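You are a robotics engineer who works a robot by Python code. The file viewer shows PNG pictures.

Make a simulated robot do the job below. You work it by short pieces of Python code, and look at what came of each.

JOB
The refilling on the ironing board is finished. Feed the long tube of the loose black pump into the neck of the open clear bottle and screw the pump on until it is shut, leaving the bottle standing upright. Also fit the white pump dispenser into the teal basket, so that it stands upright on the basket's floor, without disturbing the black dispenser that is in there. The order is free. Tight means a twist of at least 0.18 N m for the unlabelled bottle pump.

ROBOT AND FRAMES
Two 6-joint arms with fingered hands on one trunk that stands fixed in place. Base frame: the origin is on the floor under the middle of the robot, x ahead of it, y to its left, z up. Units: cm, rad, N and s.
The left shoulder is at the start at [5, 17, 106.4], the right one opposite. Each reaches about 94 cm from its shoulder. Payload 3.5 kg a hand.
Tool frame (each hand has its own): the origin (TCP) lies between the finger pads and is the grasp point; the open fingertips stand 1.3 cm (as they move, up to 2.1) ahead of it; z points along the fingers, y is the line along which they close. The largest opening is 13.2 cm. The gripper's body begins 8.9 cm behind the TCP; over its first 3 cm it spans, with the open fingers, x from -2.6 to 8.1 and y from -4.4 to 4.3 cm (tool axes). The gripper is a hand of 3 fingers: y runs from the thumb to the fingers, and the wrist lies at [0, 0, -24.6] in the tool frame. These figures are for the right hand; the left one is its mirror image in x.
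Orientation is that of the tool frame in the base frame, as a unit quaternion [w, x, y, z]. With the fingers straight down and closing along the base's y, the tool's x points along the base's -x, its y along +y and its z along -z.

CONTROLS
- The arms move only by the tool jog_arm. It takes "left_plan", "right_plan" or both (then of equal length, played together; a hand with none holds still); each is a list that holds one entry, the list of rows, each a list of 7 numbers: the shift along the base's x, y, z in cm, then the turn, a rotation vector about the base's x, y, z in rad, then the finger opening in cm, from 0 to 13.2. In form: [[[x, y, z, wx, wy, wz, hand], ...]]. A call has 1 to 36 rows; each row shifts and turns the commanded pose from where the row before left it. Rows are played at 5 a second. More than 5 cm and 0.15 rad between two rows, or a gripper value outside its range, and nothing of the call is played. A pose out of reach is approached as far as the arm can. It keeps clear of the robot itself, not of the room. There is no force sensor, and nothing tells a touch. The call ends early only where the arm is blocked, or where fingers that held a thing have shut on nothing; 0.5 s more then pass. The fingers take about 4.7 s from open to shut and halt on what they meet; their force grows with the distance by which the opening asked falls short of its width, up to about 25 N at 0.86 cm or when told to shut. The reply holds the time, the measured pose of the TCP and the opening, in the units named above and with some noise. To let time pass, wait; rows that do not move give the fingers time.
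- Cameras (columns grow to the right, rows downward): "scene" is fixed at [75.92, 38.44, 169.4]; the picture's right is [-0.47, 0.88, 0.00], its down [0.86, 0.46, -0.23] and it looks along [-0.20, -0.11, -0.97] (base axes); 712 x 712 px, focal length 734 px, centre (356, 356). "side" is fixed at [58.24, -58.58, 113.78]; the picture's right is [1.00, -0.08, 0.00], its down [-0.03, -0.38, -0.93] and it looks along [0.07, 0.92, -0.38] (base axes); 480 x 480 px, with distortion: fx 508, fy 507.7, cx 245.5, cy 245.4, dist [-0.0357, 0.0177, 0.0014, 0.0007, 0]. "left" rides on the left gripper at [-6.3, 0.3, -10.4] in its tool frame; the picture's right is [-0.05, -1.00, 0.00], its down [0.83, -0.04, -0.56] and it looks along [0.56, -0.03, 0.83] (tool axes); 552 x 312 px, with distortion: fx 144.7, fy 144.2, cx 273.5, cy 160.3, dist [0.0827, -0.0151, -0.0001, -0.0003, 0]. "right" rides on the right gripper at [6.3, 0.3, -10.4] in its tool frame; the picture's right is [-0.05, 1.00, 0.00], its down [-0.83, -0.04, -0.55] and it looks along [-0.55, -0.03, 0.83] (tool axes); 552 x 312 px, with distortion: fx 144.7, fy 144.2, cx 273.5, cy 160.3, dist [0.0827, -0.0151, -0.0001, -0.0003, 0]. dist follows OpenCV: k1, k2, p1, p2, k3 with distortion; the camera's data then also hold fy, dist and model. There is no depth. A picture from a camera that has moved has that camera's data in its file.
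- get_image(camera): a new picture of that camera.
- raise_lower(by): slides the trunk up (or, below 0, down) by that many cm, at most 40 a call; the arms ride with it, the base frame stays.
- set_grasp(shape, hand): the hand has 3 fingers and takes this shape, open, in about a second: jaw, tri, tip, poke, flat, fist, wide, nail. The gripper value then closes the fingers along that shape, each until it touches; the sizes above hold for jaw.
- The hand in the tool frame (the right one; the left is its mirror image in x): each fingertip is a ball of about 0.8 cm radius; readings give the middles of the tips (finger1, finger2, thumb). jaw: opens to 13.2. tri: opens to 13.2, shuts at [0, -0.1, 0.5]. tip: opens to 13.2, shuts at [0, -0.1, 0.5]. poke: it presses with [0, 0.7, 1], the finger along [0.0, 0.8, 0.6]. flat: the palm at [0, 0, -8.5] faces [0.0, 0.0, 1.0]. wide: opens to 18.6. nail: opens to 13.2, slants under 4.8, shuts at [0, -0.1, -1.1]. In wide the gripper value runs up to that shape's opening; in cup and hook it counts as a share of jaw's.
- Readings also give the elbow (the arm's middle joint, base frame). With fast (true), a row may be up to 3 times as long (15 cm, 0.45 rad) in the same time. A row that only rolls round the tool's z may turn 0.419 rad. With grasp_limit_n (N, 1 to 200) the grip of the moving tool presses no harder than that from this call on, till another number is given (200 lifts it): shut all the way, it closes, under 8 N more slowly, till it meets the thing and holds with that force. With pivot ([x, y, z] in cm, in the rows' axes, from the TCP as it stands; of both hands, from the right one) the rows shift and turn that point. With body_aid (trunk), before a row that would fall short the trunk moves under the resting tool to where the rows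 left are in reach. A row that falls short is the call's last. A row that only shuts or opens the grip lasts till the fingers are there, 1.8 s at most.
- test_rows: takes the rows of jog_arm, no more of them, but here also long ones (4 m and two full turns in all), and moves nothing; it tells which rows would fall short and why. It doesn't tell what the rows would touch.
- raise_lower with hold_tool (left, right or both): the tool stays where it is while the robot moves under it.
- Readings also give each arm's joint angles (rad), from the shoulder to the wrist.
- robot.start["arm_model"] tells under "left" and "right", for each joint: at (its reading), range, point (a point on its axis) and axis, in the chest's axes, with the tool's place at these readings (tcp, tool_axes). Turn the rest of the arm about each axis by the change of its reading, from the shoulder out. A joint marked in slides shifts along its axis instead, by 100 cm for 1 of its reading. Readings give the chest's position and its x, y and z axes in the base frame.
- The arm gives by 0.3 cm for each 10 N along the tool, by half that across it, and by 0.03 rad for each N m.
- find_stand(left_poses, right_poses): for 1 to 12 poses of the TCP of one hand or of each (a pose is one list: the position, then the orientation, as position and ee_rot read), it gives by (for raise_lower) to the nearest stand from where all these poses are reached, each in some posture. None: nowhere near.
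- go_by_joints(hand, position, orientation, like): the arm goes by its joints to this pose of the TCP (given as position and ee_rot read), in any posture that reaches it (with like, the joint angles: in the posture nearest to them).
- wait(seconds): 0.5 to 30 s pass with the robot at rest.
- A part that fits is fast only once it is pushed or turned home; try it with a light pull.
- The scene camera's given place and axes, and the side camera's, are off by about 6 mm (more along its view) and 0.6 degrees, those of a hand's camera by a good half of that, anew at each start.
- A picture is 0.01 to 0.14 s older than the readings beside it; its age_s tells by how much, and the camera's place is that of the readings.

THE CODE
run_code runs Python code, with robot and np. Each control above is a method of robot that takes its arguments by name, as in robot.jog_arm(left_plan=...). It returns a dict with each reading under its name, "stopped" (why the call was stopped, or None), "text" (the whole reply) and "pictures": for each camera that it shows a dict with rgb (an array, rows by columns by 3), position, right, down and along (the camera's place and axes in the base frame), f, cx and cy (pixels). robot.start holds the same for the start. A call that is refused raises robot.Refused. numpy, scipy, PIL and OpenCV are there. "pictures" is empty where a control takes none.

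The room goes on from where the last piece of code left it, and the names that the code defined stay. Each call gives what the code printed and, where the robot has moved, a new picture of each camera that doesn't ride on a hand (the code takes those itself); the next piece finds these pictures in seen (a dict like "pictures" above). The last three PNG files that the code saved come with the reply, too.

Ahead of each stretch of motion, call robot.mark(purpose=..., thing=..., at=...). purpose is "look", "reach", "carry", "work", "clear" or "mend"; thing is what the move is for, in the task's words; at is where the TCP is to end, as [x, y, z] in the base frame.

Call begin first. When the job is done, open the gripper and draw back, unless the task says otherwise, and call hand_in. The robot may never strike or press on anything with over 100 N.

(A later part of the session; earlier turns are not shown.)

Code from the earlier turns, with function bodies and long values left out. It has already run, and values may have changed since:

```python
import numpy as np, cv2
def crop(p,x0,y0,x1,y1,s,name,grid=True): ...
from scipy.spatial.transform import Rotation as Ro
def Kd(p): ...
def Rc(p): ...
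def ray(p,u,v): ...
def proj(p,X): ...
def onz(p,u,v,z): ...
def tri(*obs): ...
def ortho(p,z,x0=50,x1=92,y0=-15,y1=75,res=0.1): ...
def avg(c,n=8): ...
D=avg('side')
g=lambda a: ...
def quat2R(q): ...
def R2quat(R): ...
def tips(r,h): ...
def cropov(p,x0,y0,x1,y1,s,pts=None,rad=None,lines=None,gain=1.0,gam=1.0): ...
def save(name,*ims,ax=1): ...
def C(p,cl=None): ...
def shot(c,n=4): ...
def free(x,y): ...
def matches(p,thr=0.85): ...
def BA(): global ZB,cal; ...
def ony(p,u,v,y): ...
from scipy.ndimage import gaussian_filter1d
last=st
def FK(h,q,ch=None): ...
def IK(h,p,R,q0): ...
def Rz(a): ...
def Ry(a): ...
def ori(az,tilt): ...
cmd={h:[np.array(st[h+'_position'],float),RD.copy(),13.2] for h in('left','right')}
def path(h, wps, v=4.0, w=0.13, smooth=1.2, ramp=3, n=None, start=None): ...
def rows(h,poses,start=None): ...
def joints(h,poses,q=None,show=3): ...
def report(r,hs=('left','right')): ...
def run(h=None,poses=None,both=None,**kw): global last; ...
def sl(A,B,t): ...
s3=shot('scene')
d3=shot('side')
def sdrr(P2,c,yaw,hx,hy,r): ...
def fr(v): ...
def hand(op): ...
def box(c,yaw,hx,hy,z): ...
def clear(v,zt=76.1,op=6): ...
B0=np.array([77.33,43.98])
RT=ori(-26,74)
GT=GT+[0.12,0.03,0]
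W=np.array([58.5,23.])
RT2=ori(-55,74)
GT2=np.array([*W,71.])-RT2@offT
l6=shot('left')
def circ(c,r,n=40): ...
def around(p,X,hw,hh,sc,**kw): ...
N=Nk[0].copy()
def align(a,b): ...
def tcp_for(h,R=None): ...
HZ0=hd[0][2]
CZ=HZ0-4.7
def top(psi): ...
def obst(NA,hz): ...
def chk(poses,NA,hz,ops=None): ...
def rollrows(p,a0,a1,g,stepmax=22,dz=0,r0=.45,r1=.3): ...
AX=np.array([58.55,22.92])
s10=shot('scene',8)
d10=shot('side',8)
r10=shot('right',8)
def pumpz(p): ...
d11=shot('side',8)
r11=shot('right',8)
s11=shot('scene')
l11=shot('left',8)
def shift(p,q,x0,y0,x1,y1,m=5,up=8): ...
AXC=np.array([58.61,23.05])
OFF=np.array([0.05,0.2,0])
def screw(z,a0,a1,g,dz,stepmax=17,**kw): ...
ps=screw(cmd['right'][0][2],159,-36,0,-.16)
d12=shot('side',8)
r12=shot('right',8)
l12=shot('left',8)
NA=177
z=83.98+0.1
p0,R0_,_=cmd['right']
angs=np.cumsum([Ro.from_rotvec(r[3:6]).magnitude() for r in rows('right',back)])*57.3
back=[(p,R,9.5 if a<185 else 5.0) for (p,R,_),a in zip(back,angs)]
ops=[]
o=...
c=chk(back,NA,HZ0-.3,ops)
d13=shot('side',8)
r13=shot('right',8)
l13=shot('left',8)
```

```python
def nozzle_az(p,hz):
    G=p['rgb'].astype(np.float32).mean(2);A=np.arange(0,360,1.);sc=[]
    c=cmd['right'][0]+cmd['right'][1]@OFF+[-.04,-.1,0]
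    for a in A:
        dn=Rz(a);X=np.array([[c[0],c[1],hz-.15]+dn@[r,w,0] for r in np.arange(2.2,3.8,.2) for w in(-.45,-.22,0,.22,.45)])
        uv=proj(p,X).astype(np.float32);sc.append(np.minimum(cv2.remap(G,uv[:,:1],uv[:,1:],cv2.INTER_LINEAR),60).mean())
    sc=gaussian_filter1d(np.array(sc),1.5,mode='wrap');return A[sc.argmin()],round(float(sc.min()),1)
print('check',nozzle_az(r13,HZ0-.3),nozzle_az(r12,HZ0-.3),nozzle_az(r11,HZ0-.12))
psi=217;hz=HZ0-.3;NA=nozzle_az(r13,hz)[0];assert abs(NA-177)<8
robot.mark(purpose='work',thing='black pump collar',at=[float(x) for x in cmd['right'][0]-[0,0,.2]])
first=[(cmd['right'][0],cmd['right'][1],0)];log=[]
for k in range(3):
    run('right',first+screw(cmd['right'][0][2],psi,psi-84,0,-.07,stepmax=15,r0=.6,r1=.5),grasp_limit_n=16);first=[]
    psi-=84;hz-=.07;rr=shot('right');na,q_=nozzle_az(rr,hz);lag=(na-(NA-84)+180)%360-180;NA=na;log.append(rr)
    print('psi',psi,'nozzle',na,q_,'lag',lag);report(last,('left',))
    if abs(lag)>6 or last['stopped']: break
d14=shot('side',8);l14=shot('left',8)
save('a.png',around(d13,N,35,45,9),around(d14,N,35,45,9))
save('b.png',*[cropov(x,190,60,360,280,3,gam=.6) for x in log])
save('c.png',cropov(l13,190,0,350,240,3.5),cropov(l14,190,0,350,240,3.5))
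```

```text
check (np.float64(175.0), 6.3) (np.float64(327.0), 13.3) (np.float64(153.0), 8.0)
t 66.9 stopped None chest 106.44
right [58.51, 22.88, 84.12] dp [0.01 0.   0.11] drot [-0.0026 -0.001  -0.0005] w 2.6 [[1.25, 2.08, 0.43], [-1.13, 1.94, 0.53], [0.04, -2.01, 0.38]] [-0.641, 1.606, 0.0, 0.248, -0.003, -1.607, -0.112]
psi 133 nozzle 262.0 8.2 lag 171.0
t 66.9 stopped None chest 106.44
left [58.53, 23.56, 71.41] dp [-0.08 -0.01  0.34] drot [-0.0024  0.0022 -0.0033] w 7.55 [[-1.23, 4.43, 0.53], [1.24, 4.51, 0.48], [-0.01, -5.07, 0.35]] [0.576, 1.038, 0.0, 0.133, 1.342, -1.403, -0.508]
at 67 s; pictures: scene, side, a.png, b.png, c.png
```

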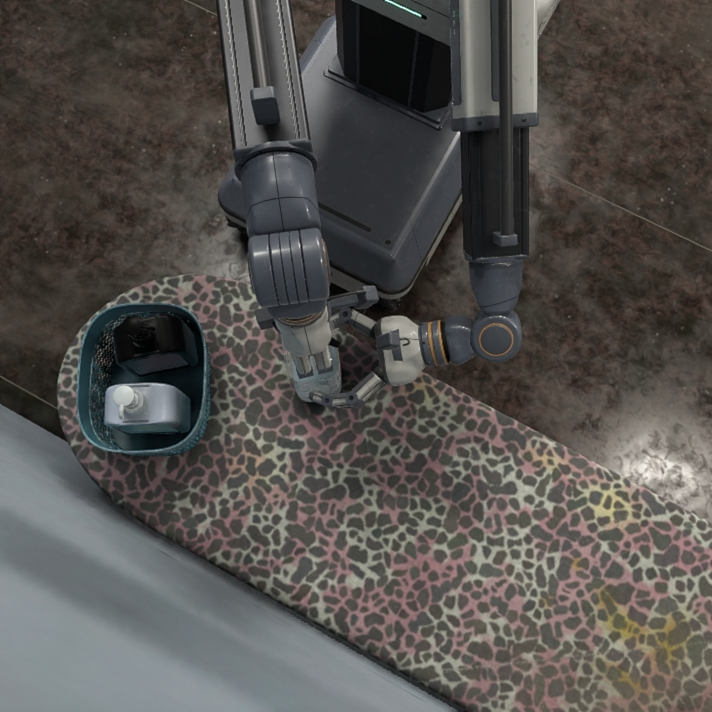

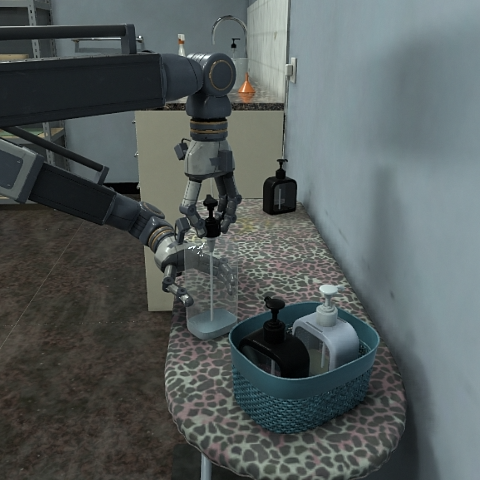

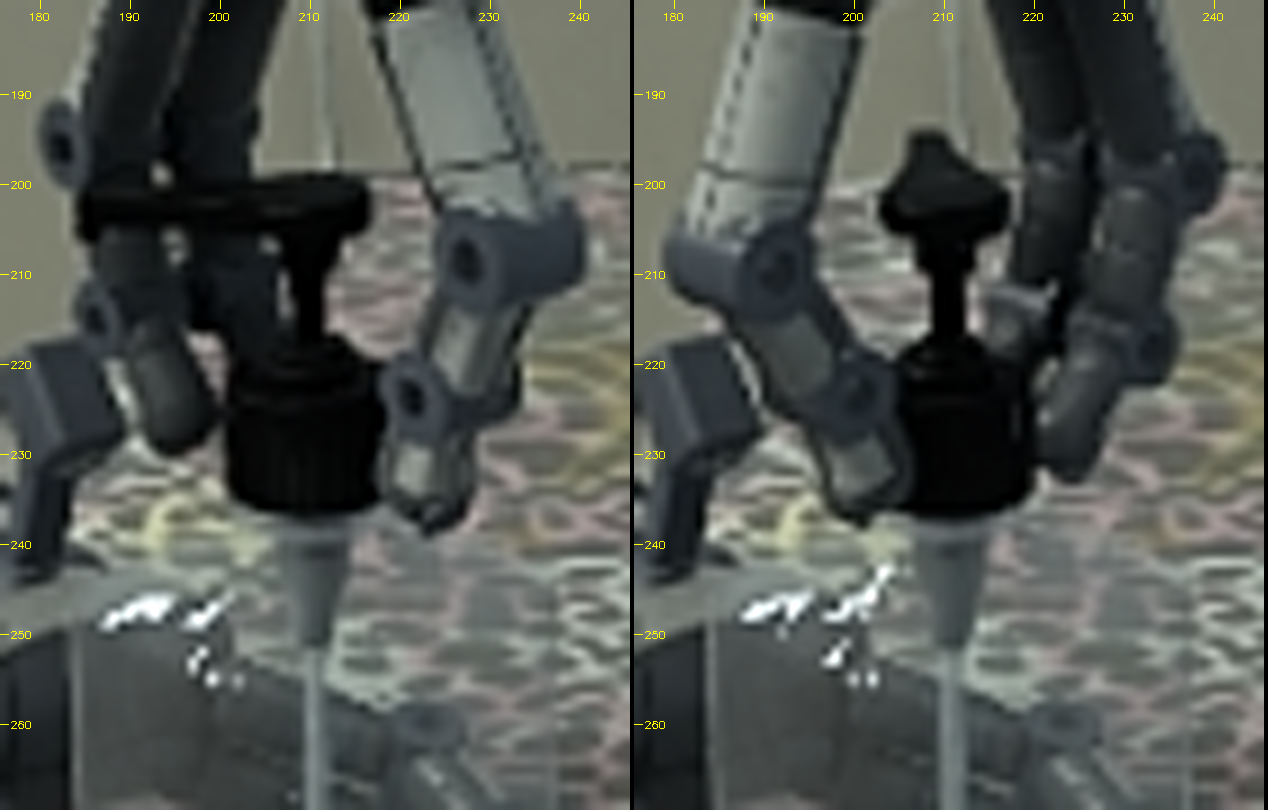

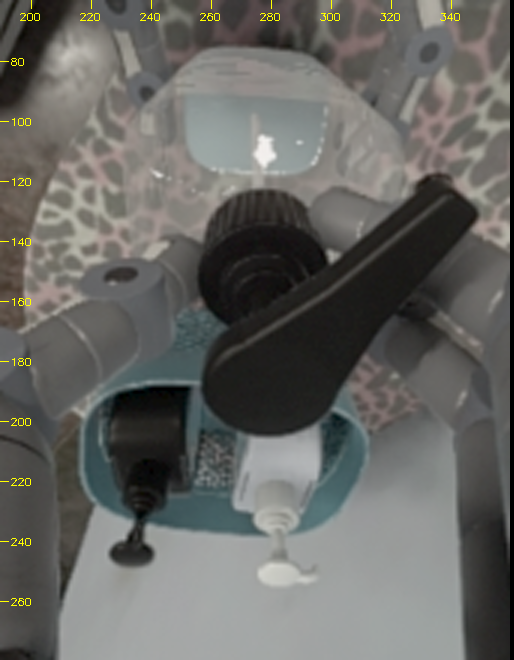

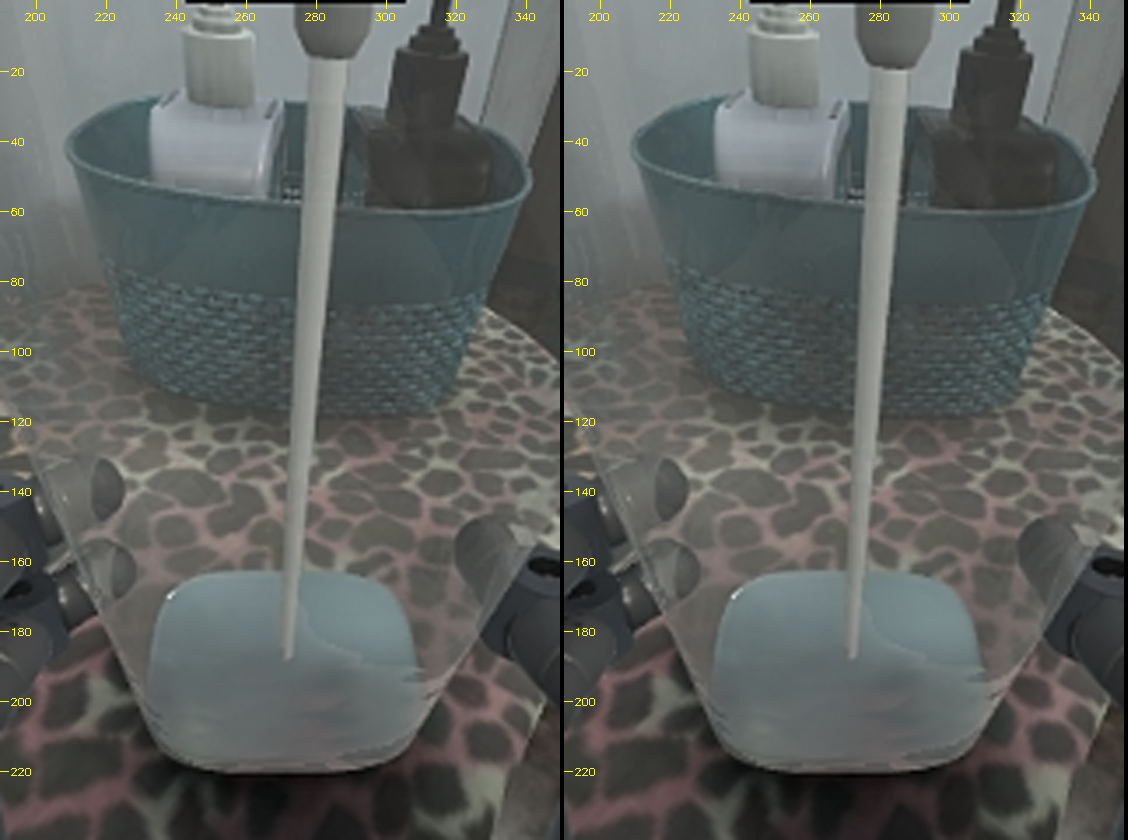

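```python
def cone(p):
    s_=p['rgb'][5:40,279:286].astype(float).mean((1,2));dd=np.diff(s_);i=dd.argmax();w=np.clip(dd[i-1:i+2],0,None);return round(5+i+.5+(w[2]-w[0])/w.sum(),2)
def seg(da,dz,lim=16,stepmax=15):
    global psi,rprev,lprev,dprev
    ps=screw(cmd['right'][0][2],psi,psi-da,0,dz,stepmax=stepmax,r0=.6,r1=.5)
    robot.mark(purpose='work',thing='black pump collar',at=[float(x) for x in ps[-1][0]])
    run('right',ps,grasp_limit_n=lim);psi-=da;report(last,('left',))
    r_,l_,d_=shot('right',8),shot('left',8),shot('side',8);print('psi',psi,'cone row',cone(lprev),cone(l_))
    save('a.png',around(dprev,N,35,45,8),around(d_,N,35,45,8))
    save('b.png',cropov(rprev,190,60,360,280,3,gam=.6),cropov(r_,190,60,360,280,3,gam=.6))
    save('c.png',cropov(lprev,190,0,350,240,3),cropov(l_,190,0,350,240,3))
    rprev,lprev,dprev=r_,l_,d_
rprev,lprev,dprev=log[-1],l14,d14
print([cone(x) for x in(l11,l12,l13,l14)])
seg(84,-.07)
```

```text
[np.float64(9.93), np.float64(15.83), np.float64(16.27), np.float64(19.14)]
t 68.7 stopped None chest 106.44
right [58.52, 23.1, 83.91] dp [ 0.09 -0.04 -0.03] drot [-0.0043  0.0046 -0.0039] w 2.6 [[1.25, 2.08, 0.43], [-1.13, 1.94, 0.53], [0.04, -2.01, 0.38]] [-0.642, 1.606, 0.0, 0.25, 0.0, -1.611, 1.36]
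t 68.7 stopped None chest 106.44
left [58.54, 23.55, 71.41] dp [-0.07 -0.02  0.34] drot [-0.0009  0.0014 -0.0023] w 7.55 [[-1.23, 4.43, 0.53], [1.24, 4.51, 0.48], [-0.01, -5.07, 0.35]] [0.574, 1.038, 0.0, 0.133, 1.344, -1.403, -0.508]
psi 49 cone row 19.14 21.93
at 69 s; pictures: scene, side, a.png, b.png, c.png
```

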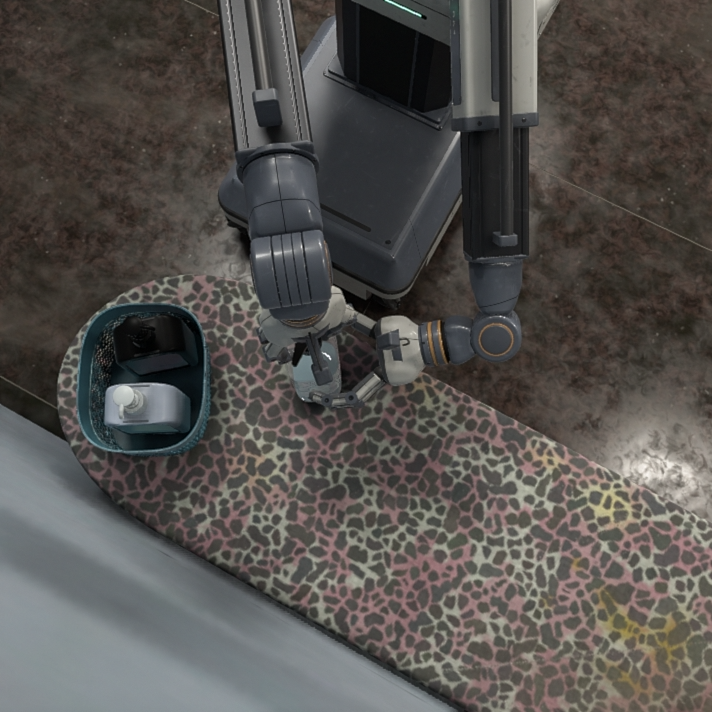

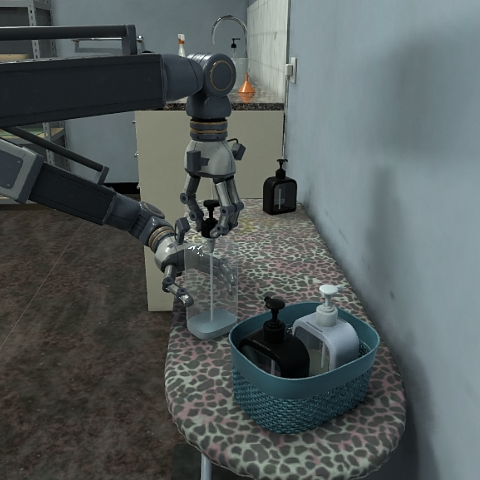

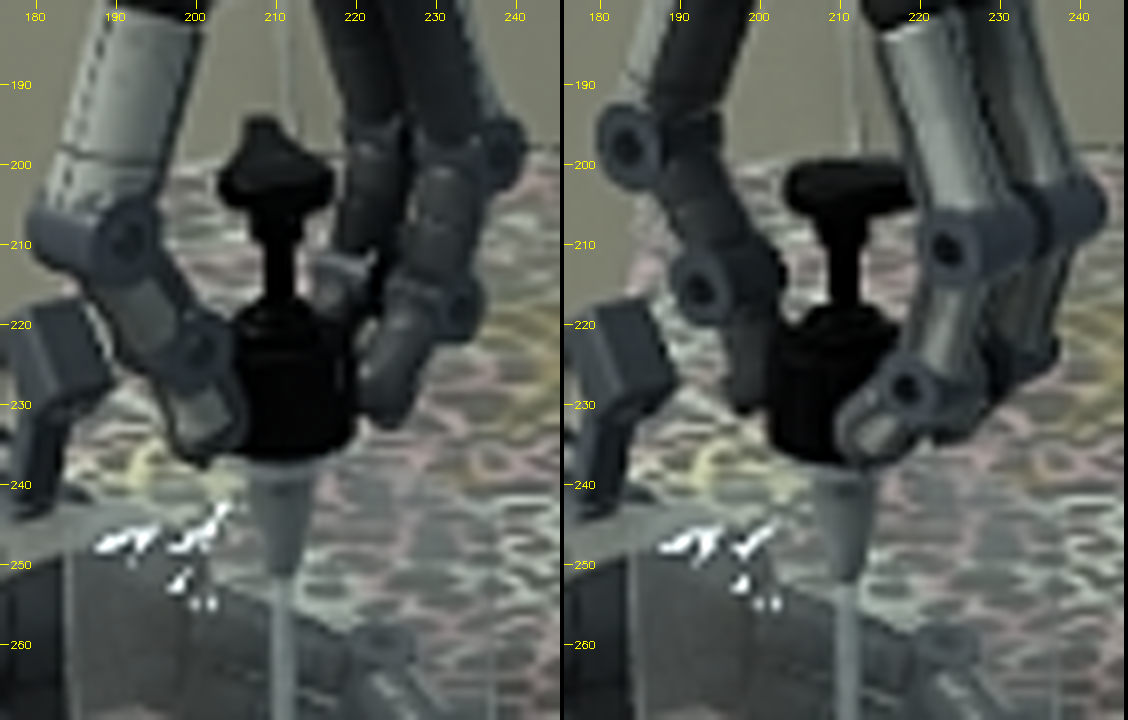

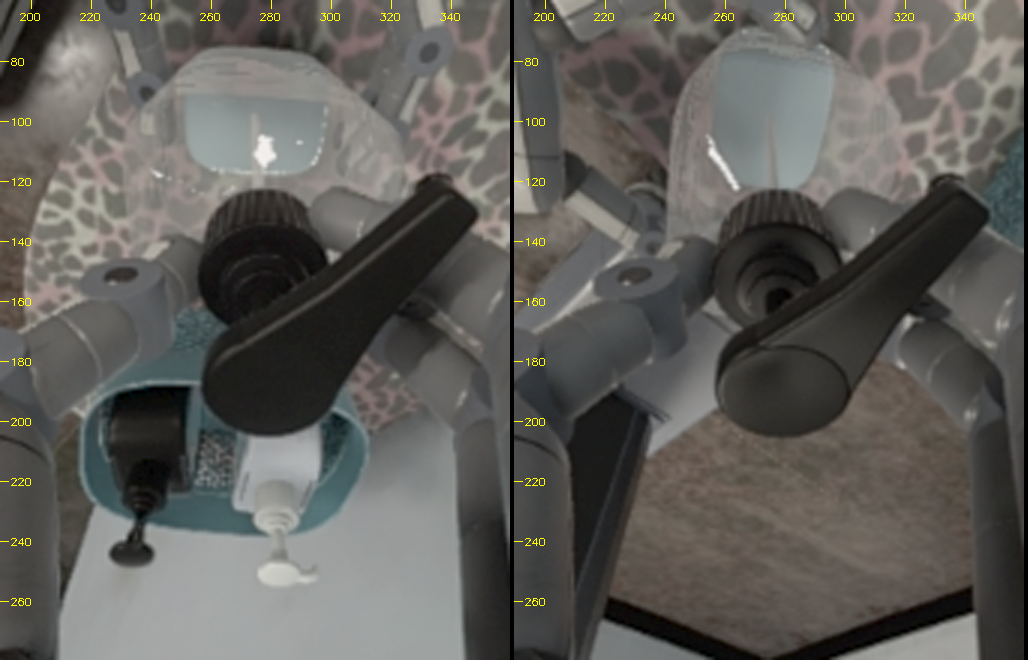

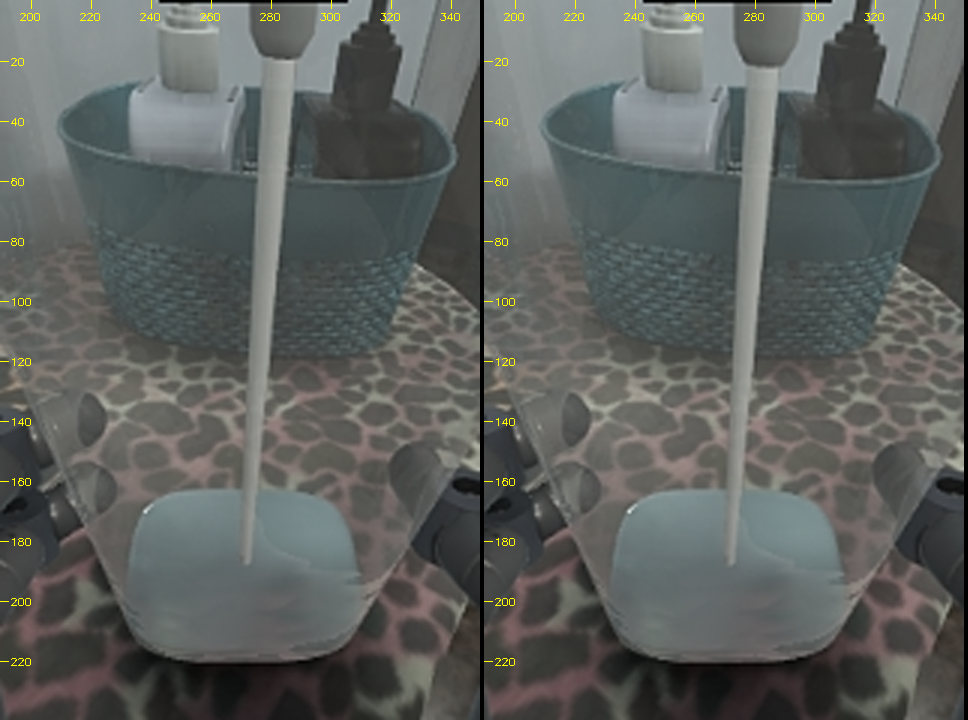

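```python
seg(85,-.06,stepmax=13)
```

```text
t 70.6 stopped None chest 106.44
right [58.74, 23.06, 83.98] dp [ 0.05 -0.18  0.1 ] drot [0.0012 0.0038 0.0107] w 2.54 [[1.23, 1.63, 0.34], [-1.16, 2.36, 0.52], [0.04, -2.01, 0.38]] [-0.641, 1.604, 0.0, 0.251, 0.002, -1.609, 2.827]
t 70.6 stopped None chest 106.44
left [58.44, 23.62, 71.4] dp [-0.17  0.05  0.33] drot [ 0.0012 -0.0006 -0.0135] w 7.56 [[-1.23, 4.43, 0.53], [1.24, 4.51, 0.48], [-0.01, -5.07, 0.35]] [0.578, 1.04, 0.0, 0.134, 1.337, -1.417, -0.513]
psi -36 cone row 21.93 24.18
at 71 s; pictures: scene, side, a.png, b.png, c.png
```

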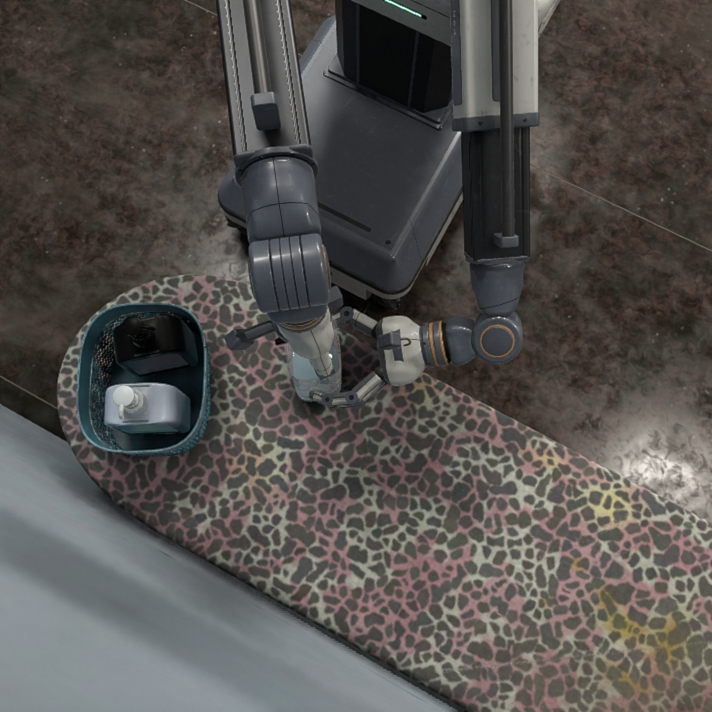

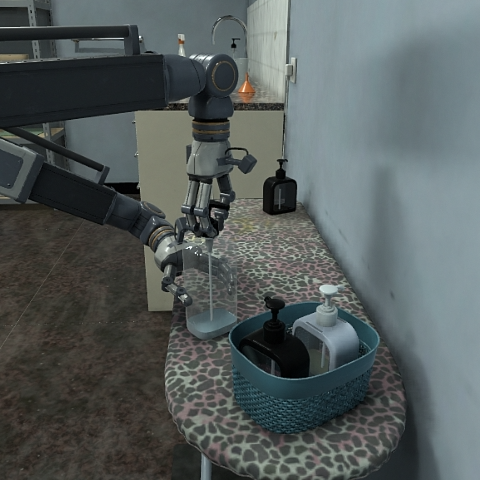

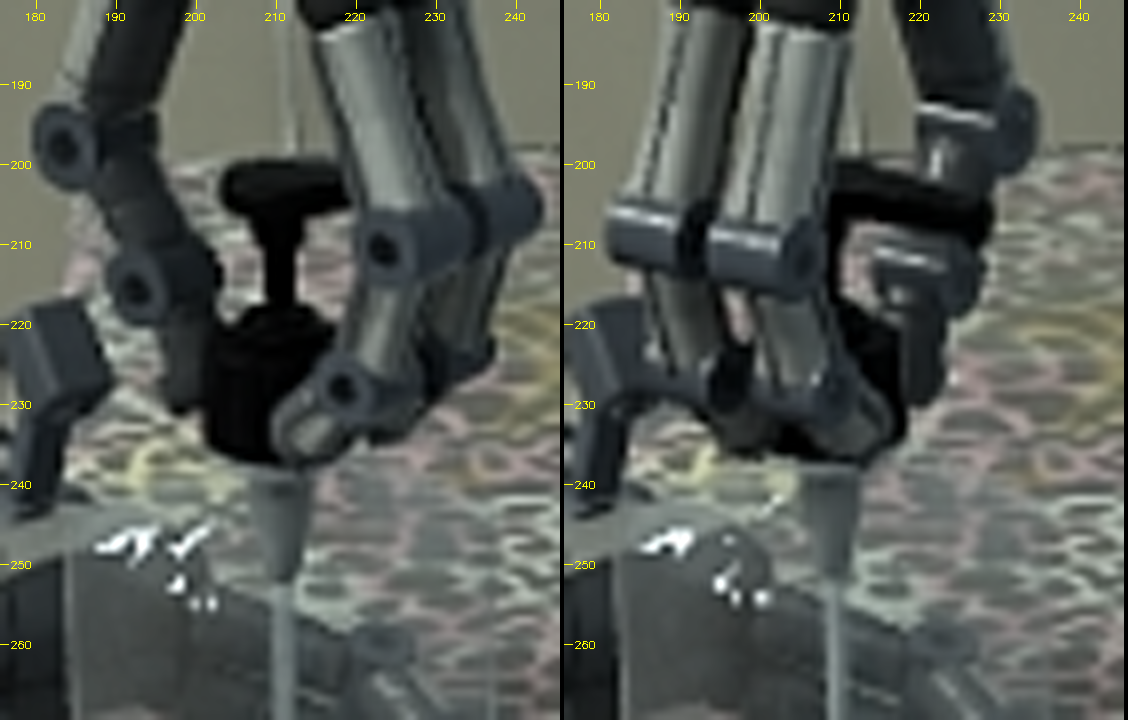

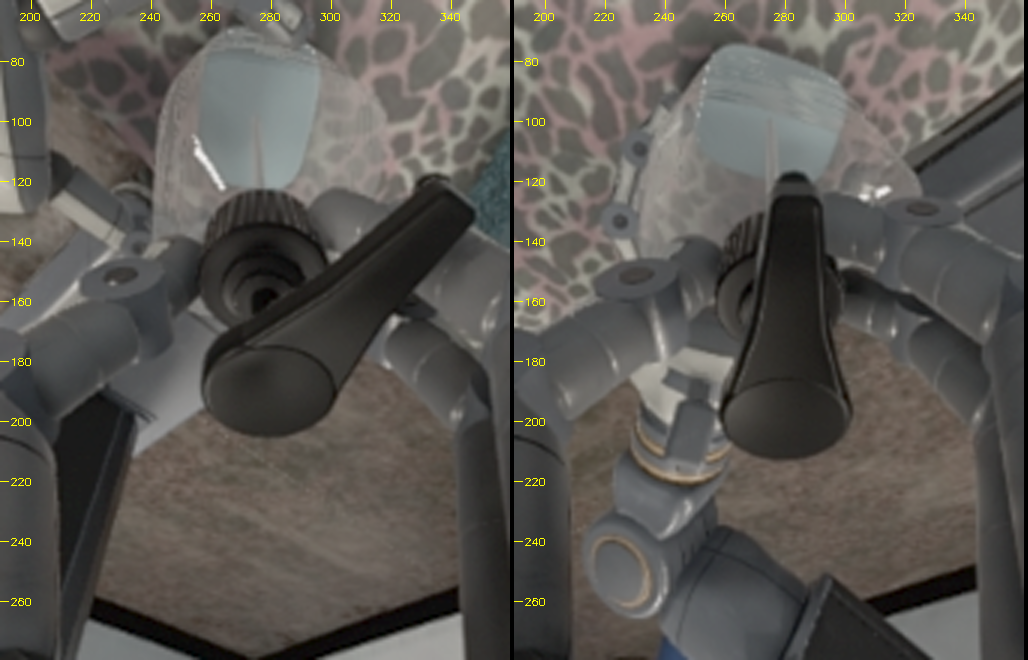

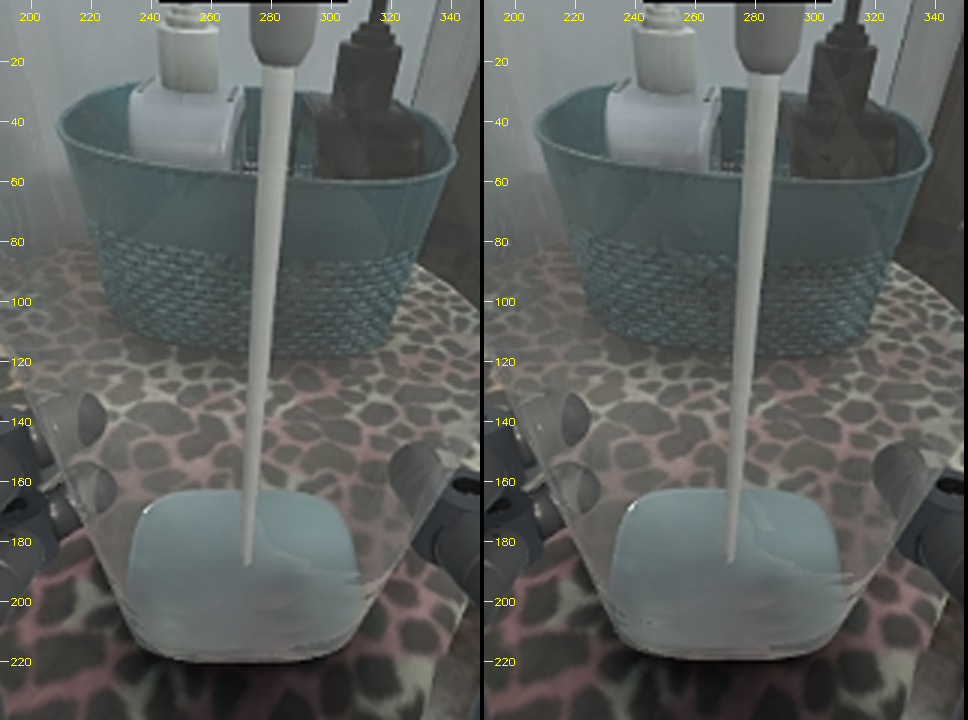

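```python
p0,R0_,_=cmd['right']
robot.mark(purpose='work',thing='black pump collar',at=[float(x) for x in p0+[0,0,.4]])
run('right',[(p0+[0,0,.2],R0_,0),(p0+[0,0,.4],R0_,0)])
report(last,('left',))
l_,d_=shot('left',8),shot('side',8);print('cone',cone(lprev),cone(l_))
save('a.png',around(dprev,N,35,45,8),around(d_,N,35,45,8))
```

```text
t 71.5 stopped None chest 106.43
right [58.86, 23.34, 83.93] dp [ 0.17  0.1  -0.35] drot [-0.      0.0063  0.0107] w 2.52 [[1.23, 1.63, 0.34], [-1.16, 2.36, 0.52], [0.04, -2.01, 0.38]] [-0.641, 1.607, 0.0, 0.251, 0.003, -1.613, 2.827]
t 71.5 stopped None chest 106.43
left [58.51, 23.43, 71.48] dp [-0.1  -0.14  0.41] drot [-0.0012 -0.0025 -0.0123] w 7.57 [[-1.23, 4.43, 0.53], [1.24, 4.51, 0.48], [-0.01, -5.07, 0.35]] [0.576, 1.04, 0.0, 0.134, 1.34, -1.414, -0.513]
cone 24.18 24.67
at 71 s; pictures: scene, side, a.png
```

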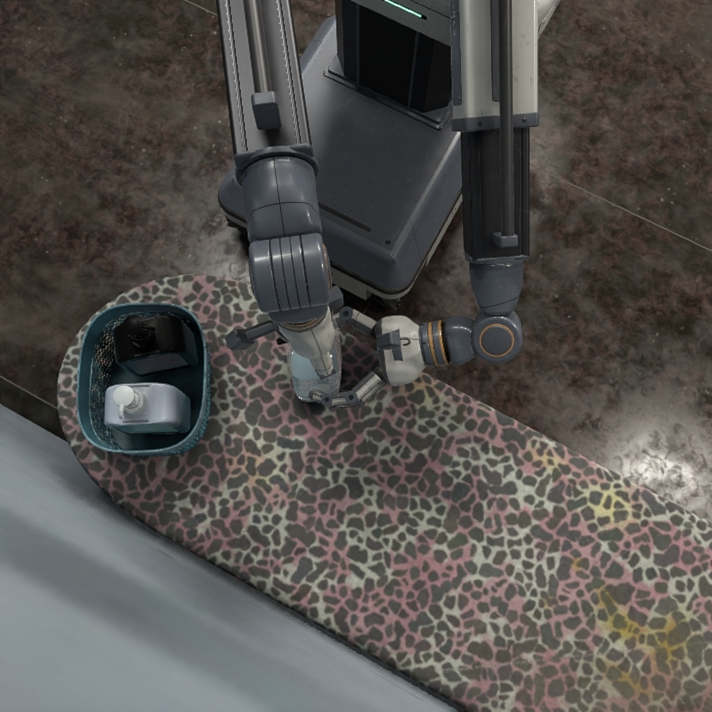

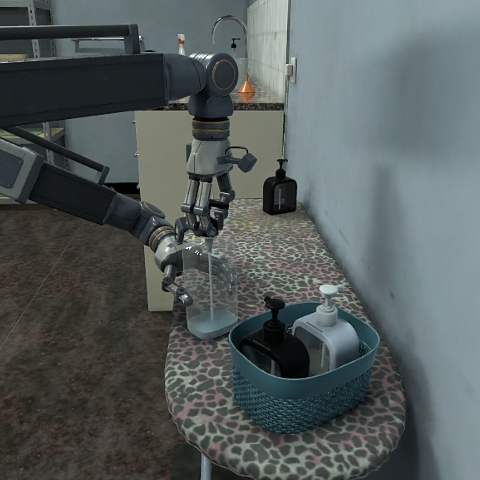

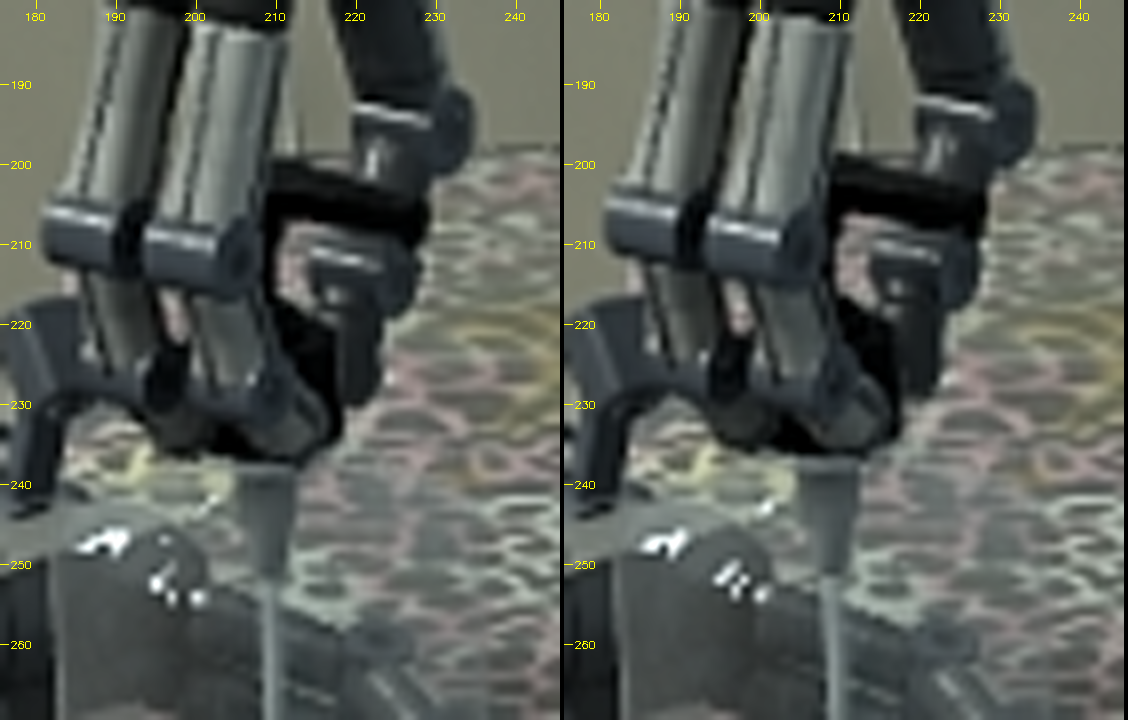

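```python
p0,R0_,_=cmd['right'];e=np.array([55,7,99.])
robot.mark(purpose='clear',thing='black pump',at=[float(x) for x in e])
run('right',[(p0,R0_,6.0)]+path('right',[(p0+[0,0,10],R0_,8,.7),(e,R0_,8)],ramp=2))
report(last,('left',))
l15,d15,s15=shot('left',8),shot('side',8),shot('scene',8);print('cone',cone(l15))
Ls=[box(AX,-55,3.2,3.9,65.9),box(AX,-55,3.5,4.4,80)]
save('a.png',around(s15,[*W,75],60,70,6,lines=Ls,pts=[[*AX,HZ0-.48]]),around(d15,[*W,77],45,80,6,lines=Ls,pts=[[*AX,HZ0-.48]]))
```

```text
t 75.2 stopped None chest 106.44
right [55.3, 6.75, 99.23] dp [ 0.3  -0.25  0.23] drot [0.0019 0.0057 0.0044] w 7.85 [[1.24, 4.83, 0.51], [-1.27, 4.8, 0.64], [0.08, -4.95, 0.43]] [-0.44, 1.876, 0.0, 0.162, 0.003, -1.878, 2.634]
t 75.2 stopped None chest 106.44
left [58.56, 23.49, 71.33] dp [-0.05 -0.08  0.26] drot [-0.0012 -0.0016 -0.0039] w 7.53 [[-1.23, 4.43, 0.53], [1.24, 4.51, 0.48], [-0.01, -5.07, 0.35]] [0.574, 1.037, 0.0, 0.133, 1.344, -1.403, -0.51]
cone 23.54
at 75 s; pictures: scene, side, a.png
```

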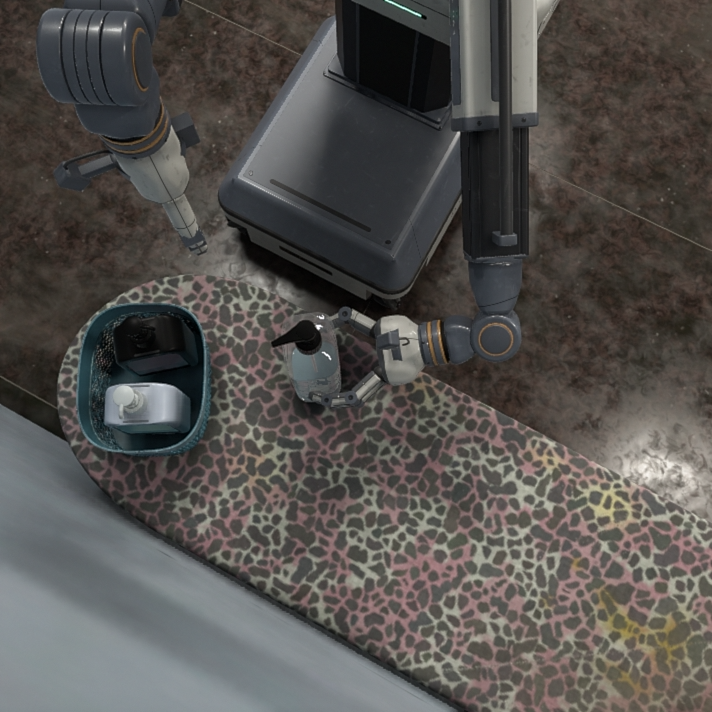

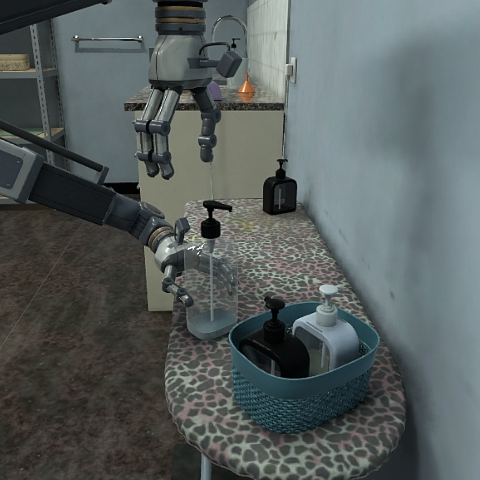

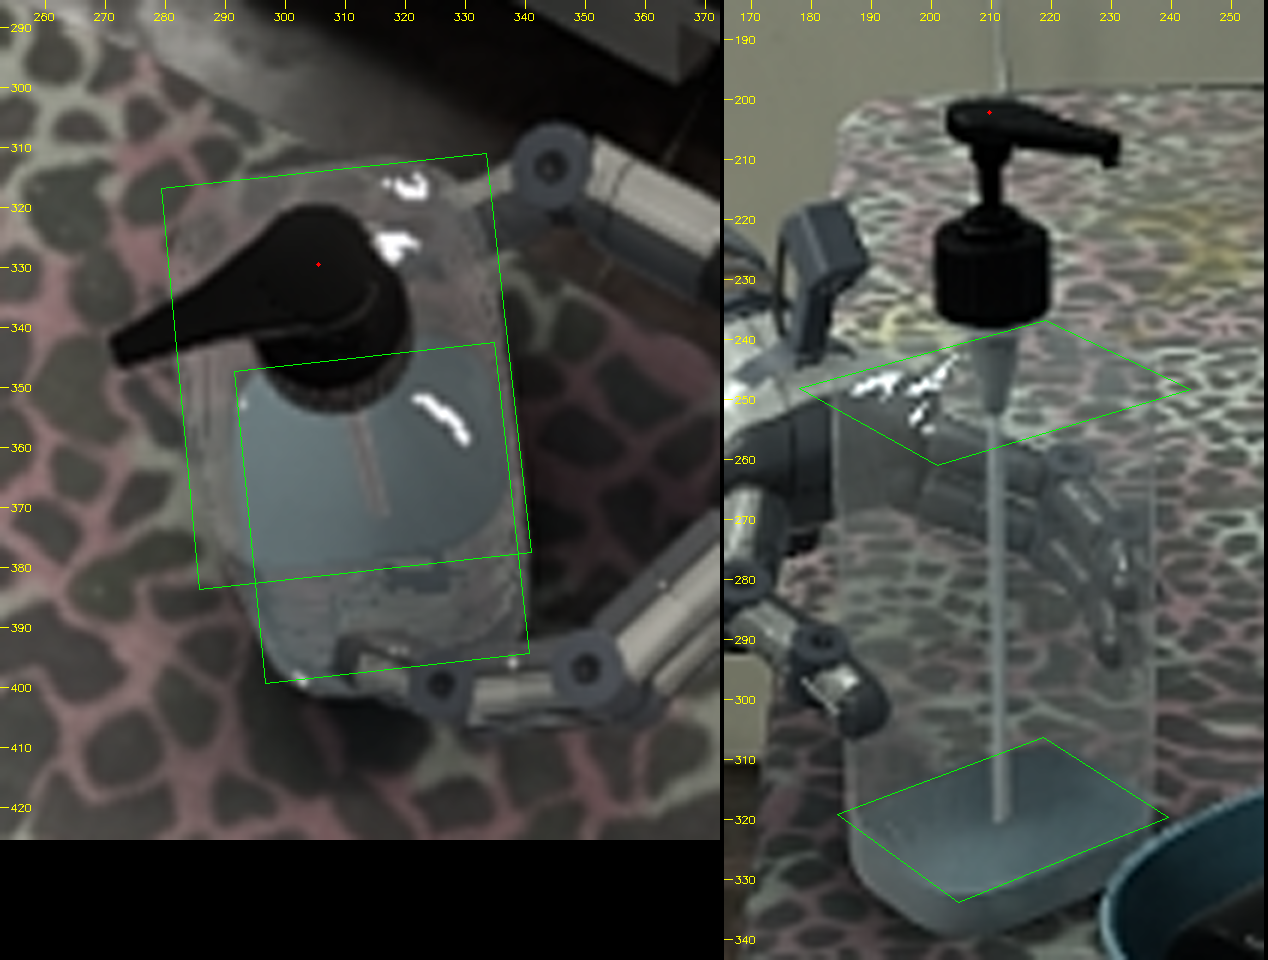

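```python
robot.mark(purpose='carry',thing='clear bottle',at=[float(x) for x in GT])
run('left',path('left',[(GT2+[.6,.6,2.2],RT2,0,.4),(GT+[-.6,-.4,2.2],RT,0),(GT-[0,0,.05],RT,0,.3)],v=3,ramp=3),grasp_limit_n=20)
l16,d16,s16=shot('left',8),shot('side',8),shot('scene',8);print('cone',cone(l16))
Ls=[box(B0,-26,3.2,3.9,65.9),box(B0,-26,3.5,4.4,80)]
save('a.png',around(s16,[*B0,75],60,70,6,lines=Ls,pts=[[*B0,HZ0-.48]]),around(d16,[*B0,77],45,70,6,lines=Ls,pts=[[*B0,HZ0-.48]]))
```

```text
t 78.7 stopped None chest 106.44
left [77.03, 44.19, 71.35] dp [-0.03 -0.11  0.28] drot [-0.0038 -0.0016 -0.0011] w 7.57 [[-1.23, 4.43, 0.53], [1.24, 4.51, 0.48], [-0.01, -5.07, 0.35]] [0.639, 1.15, 0.0, 0.271, 1.491, -1.03, -0.328]
cone 23.59
at 79 s; pictures: scene, side, a.png
```

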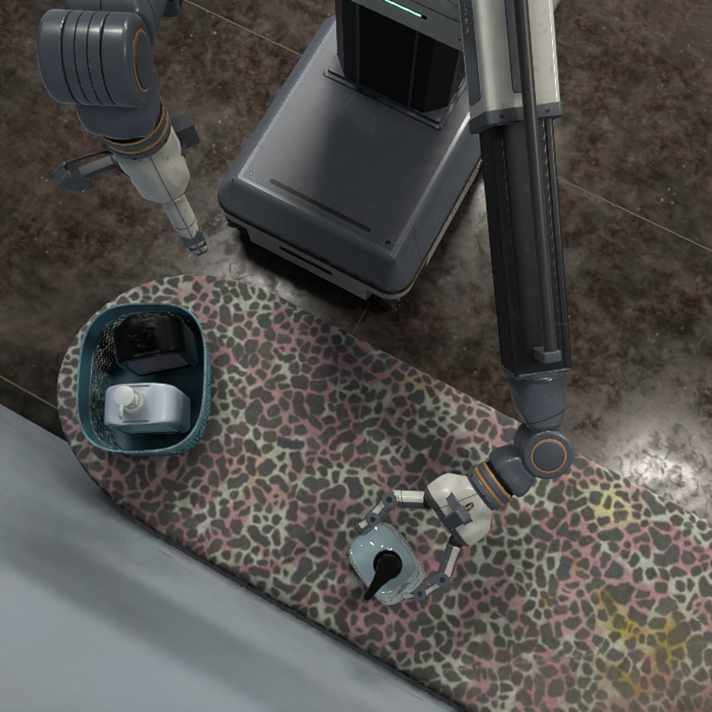

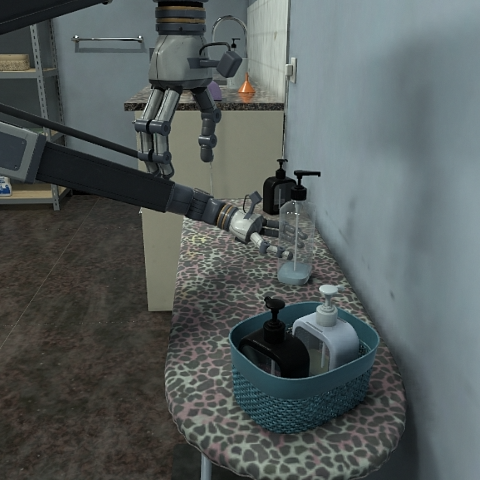

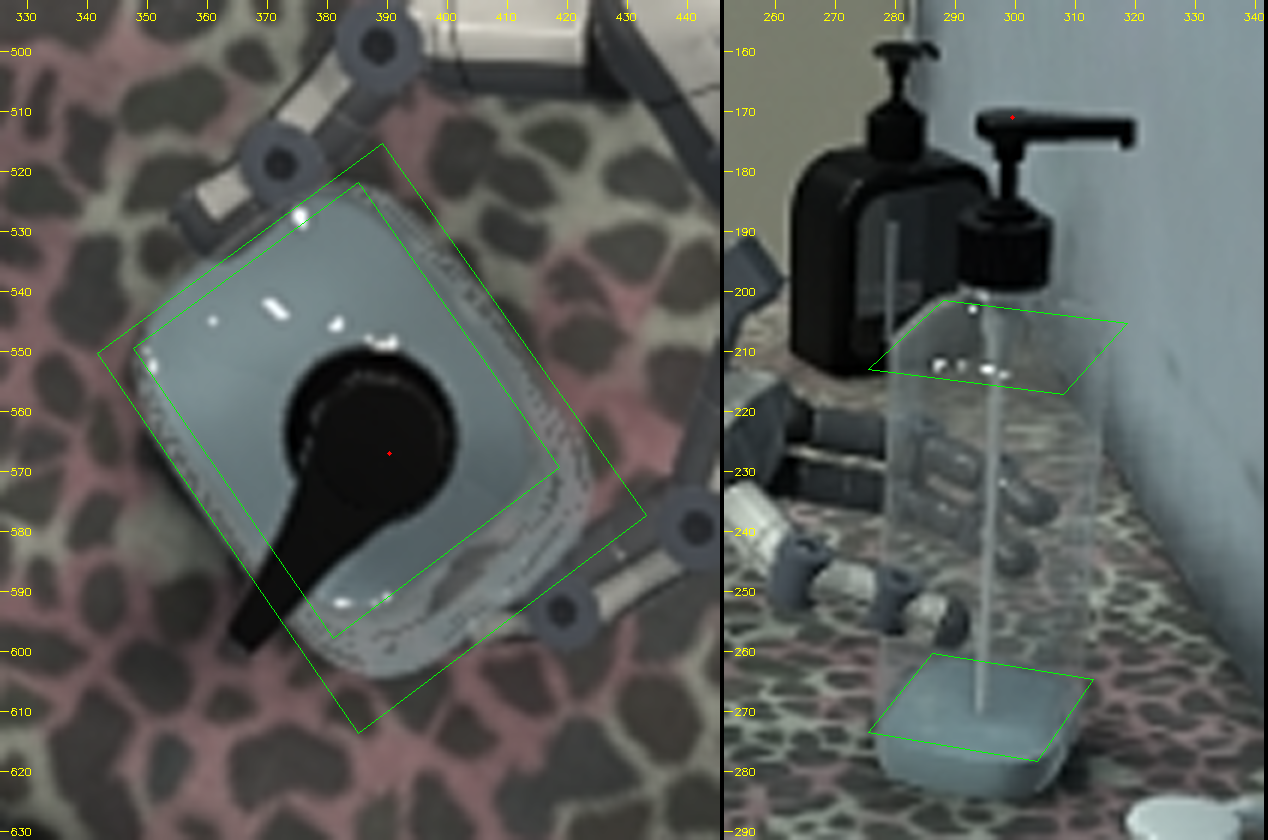

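```python
p0,R0_,_=cmd['left'];e=GT-17*RT[:,2]+[0,0,4]
robot.mark(purpose='clear',thing='clear bottle',at=[float(x) for x in e])
run('left',[(p0,R0_,11.0)]+path('left',[(GT-7*RT[:,2],RT,13.2,.6),(e,RT,13.2)],ramp=2))
dE,sE=shot('side',8),shot('scene',8)
print('black dispenser',shift(s3,sE,112,314,198,377),shift(D,dE,262,296,286,335),'basket',shift(D,dE,232,385,350,432),'far dispenser',shift(d3,dE,262,158,288,205))
print('white head',tri((sE,123.3,394.5),(dE,327.7,288.3)))
save('a.png',cropov(dE,220,150,400,440,3),cropov(sE,50,290,450,620,2.6))
```

```text
t 82.4 stopped None chest 106.43
left [62.44, 51.25, 79.8] dp [ 0.07 -0.21 -0.01] drot [-0.0032  0.0012 -0.001 ] w 13.22 [[-1.14, 7.4, 0.5], [1.1, 7.47, 0.55], [0.0, -7.45, 0.37]] [0.892, 1.241, 0.0, 0.187, 1.372, -1.274, -0.267]
black dispenser (0.0, 0.0, 0.91) (0.0, 0.0, 0.99) basket (0.0, 0.0, 0.99) far dispenser (0.0, 0.0, 1.0)
white head (array([75.07,  5.58, 80.55]), [0.02, 0.02])
at 82 s; pictures: scene, side, a.png
```

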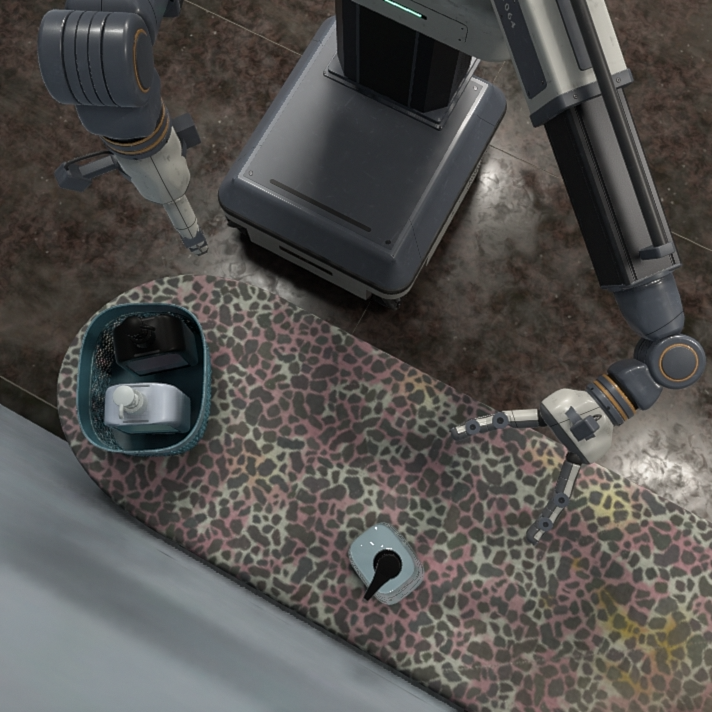

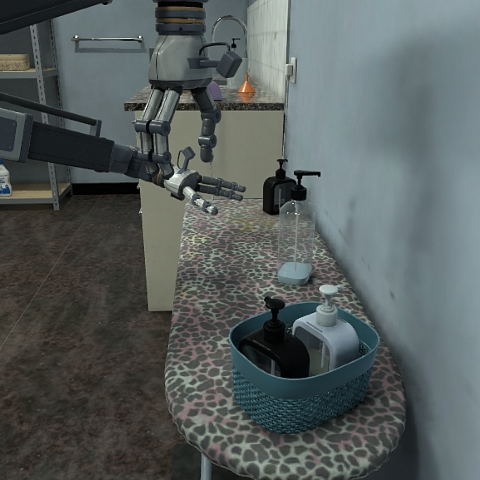

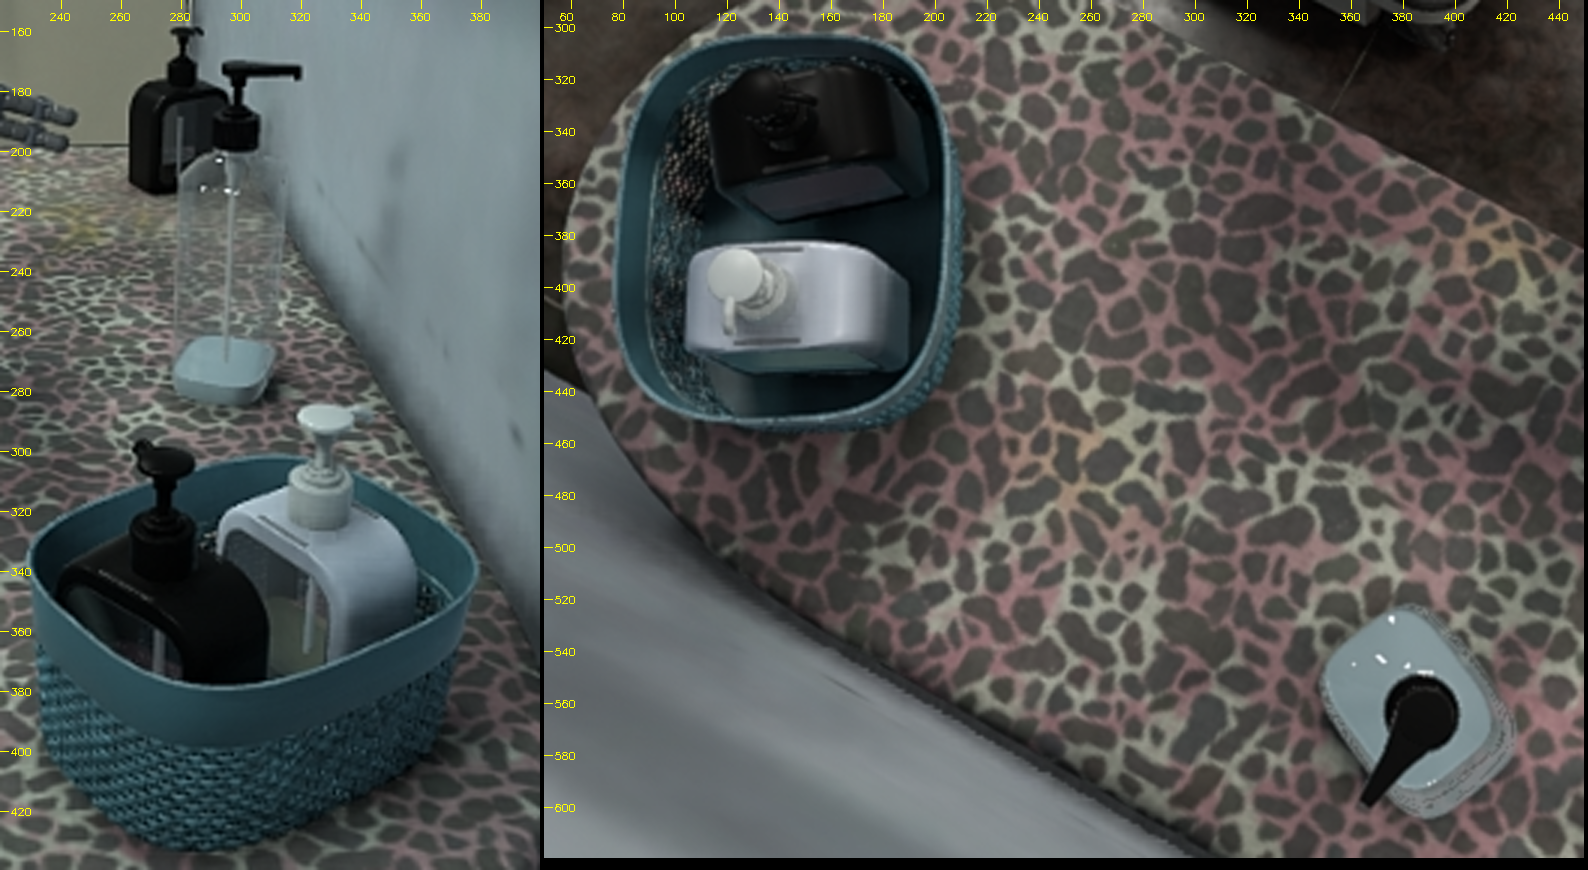

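Request:
hand_in()

```text
Handed in.
```

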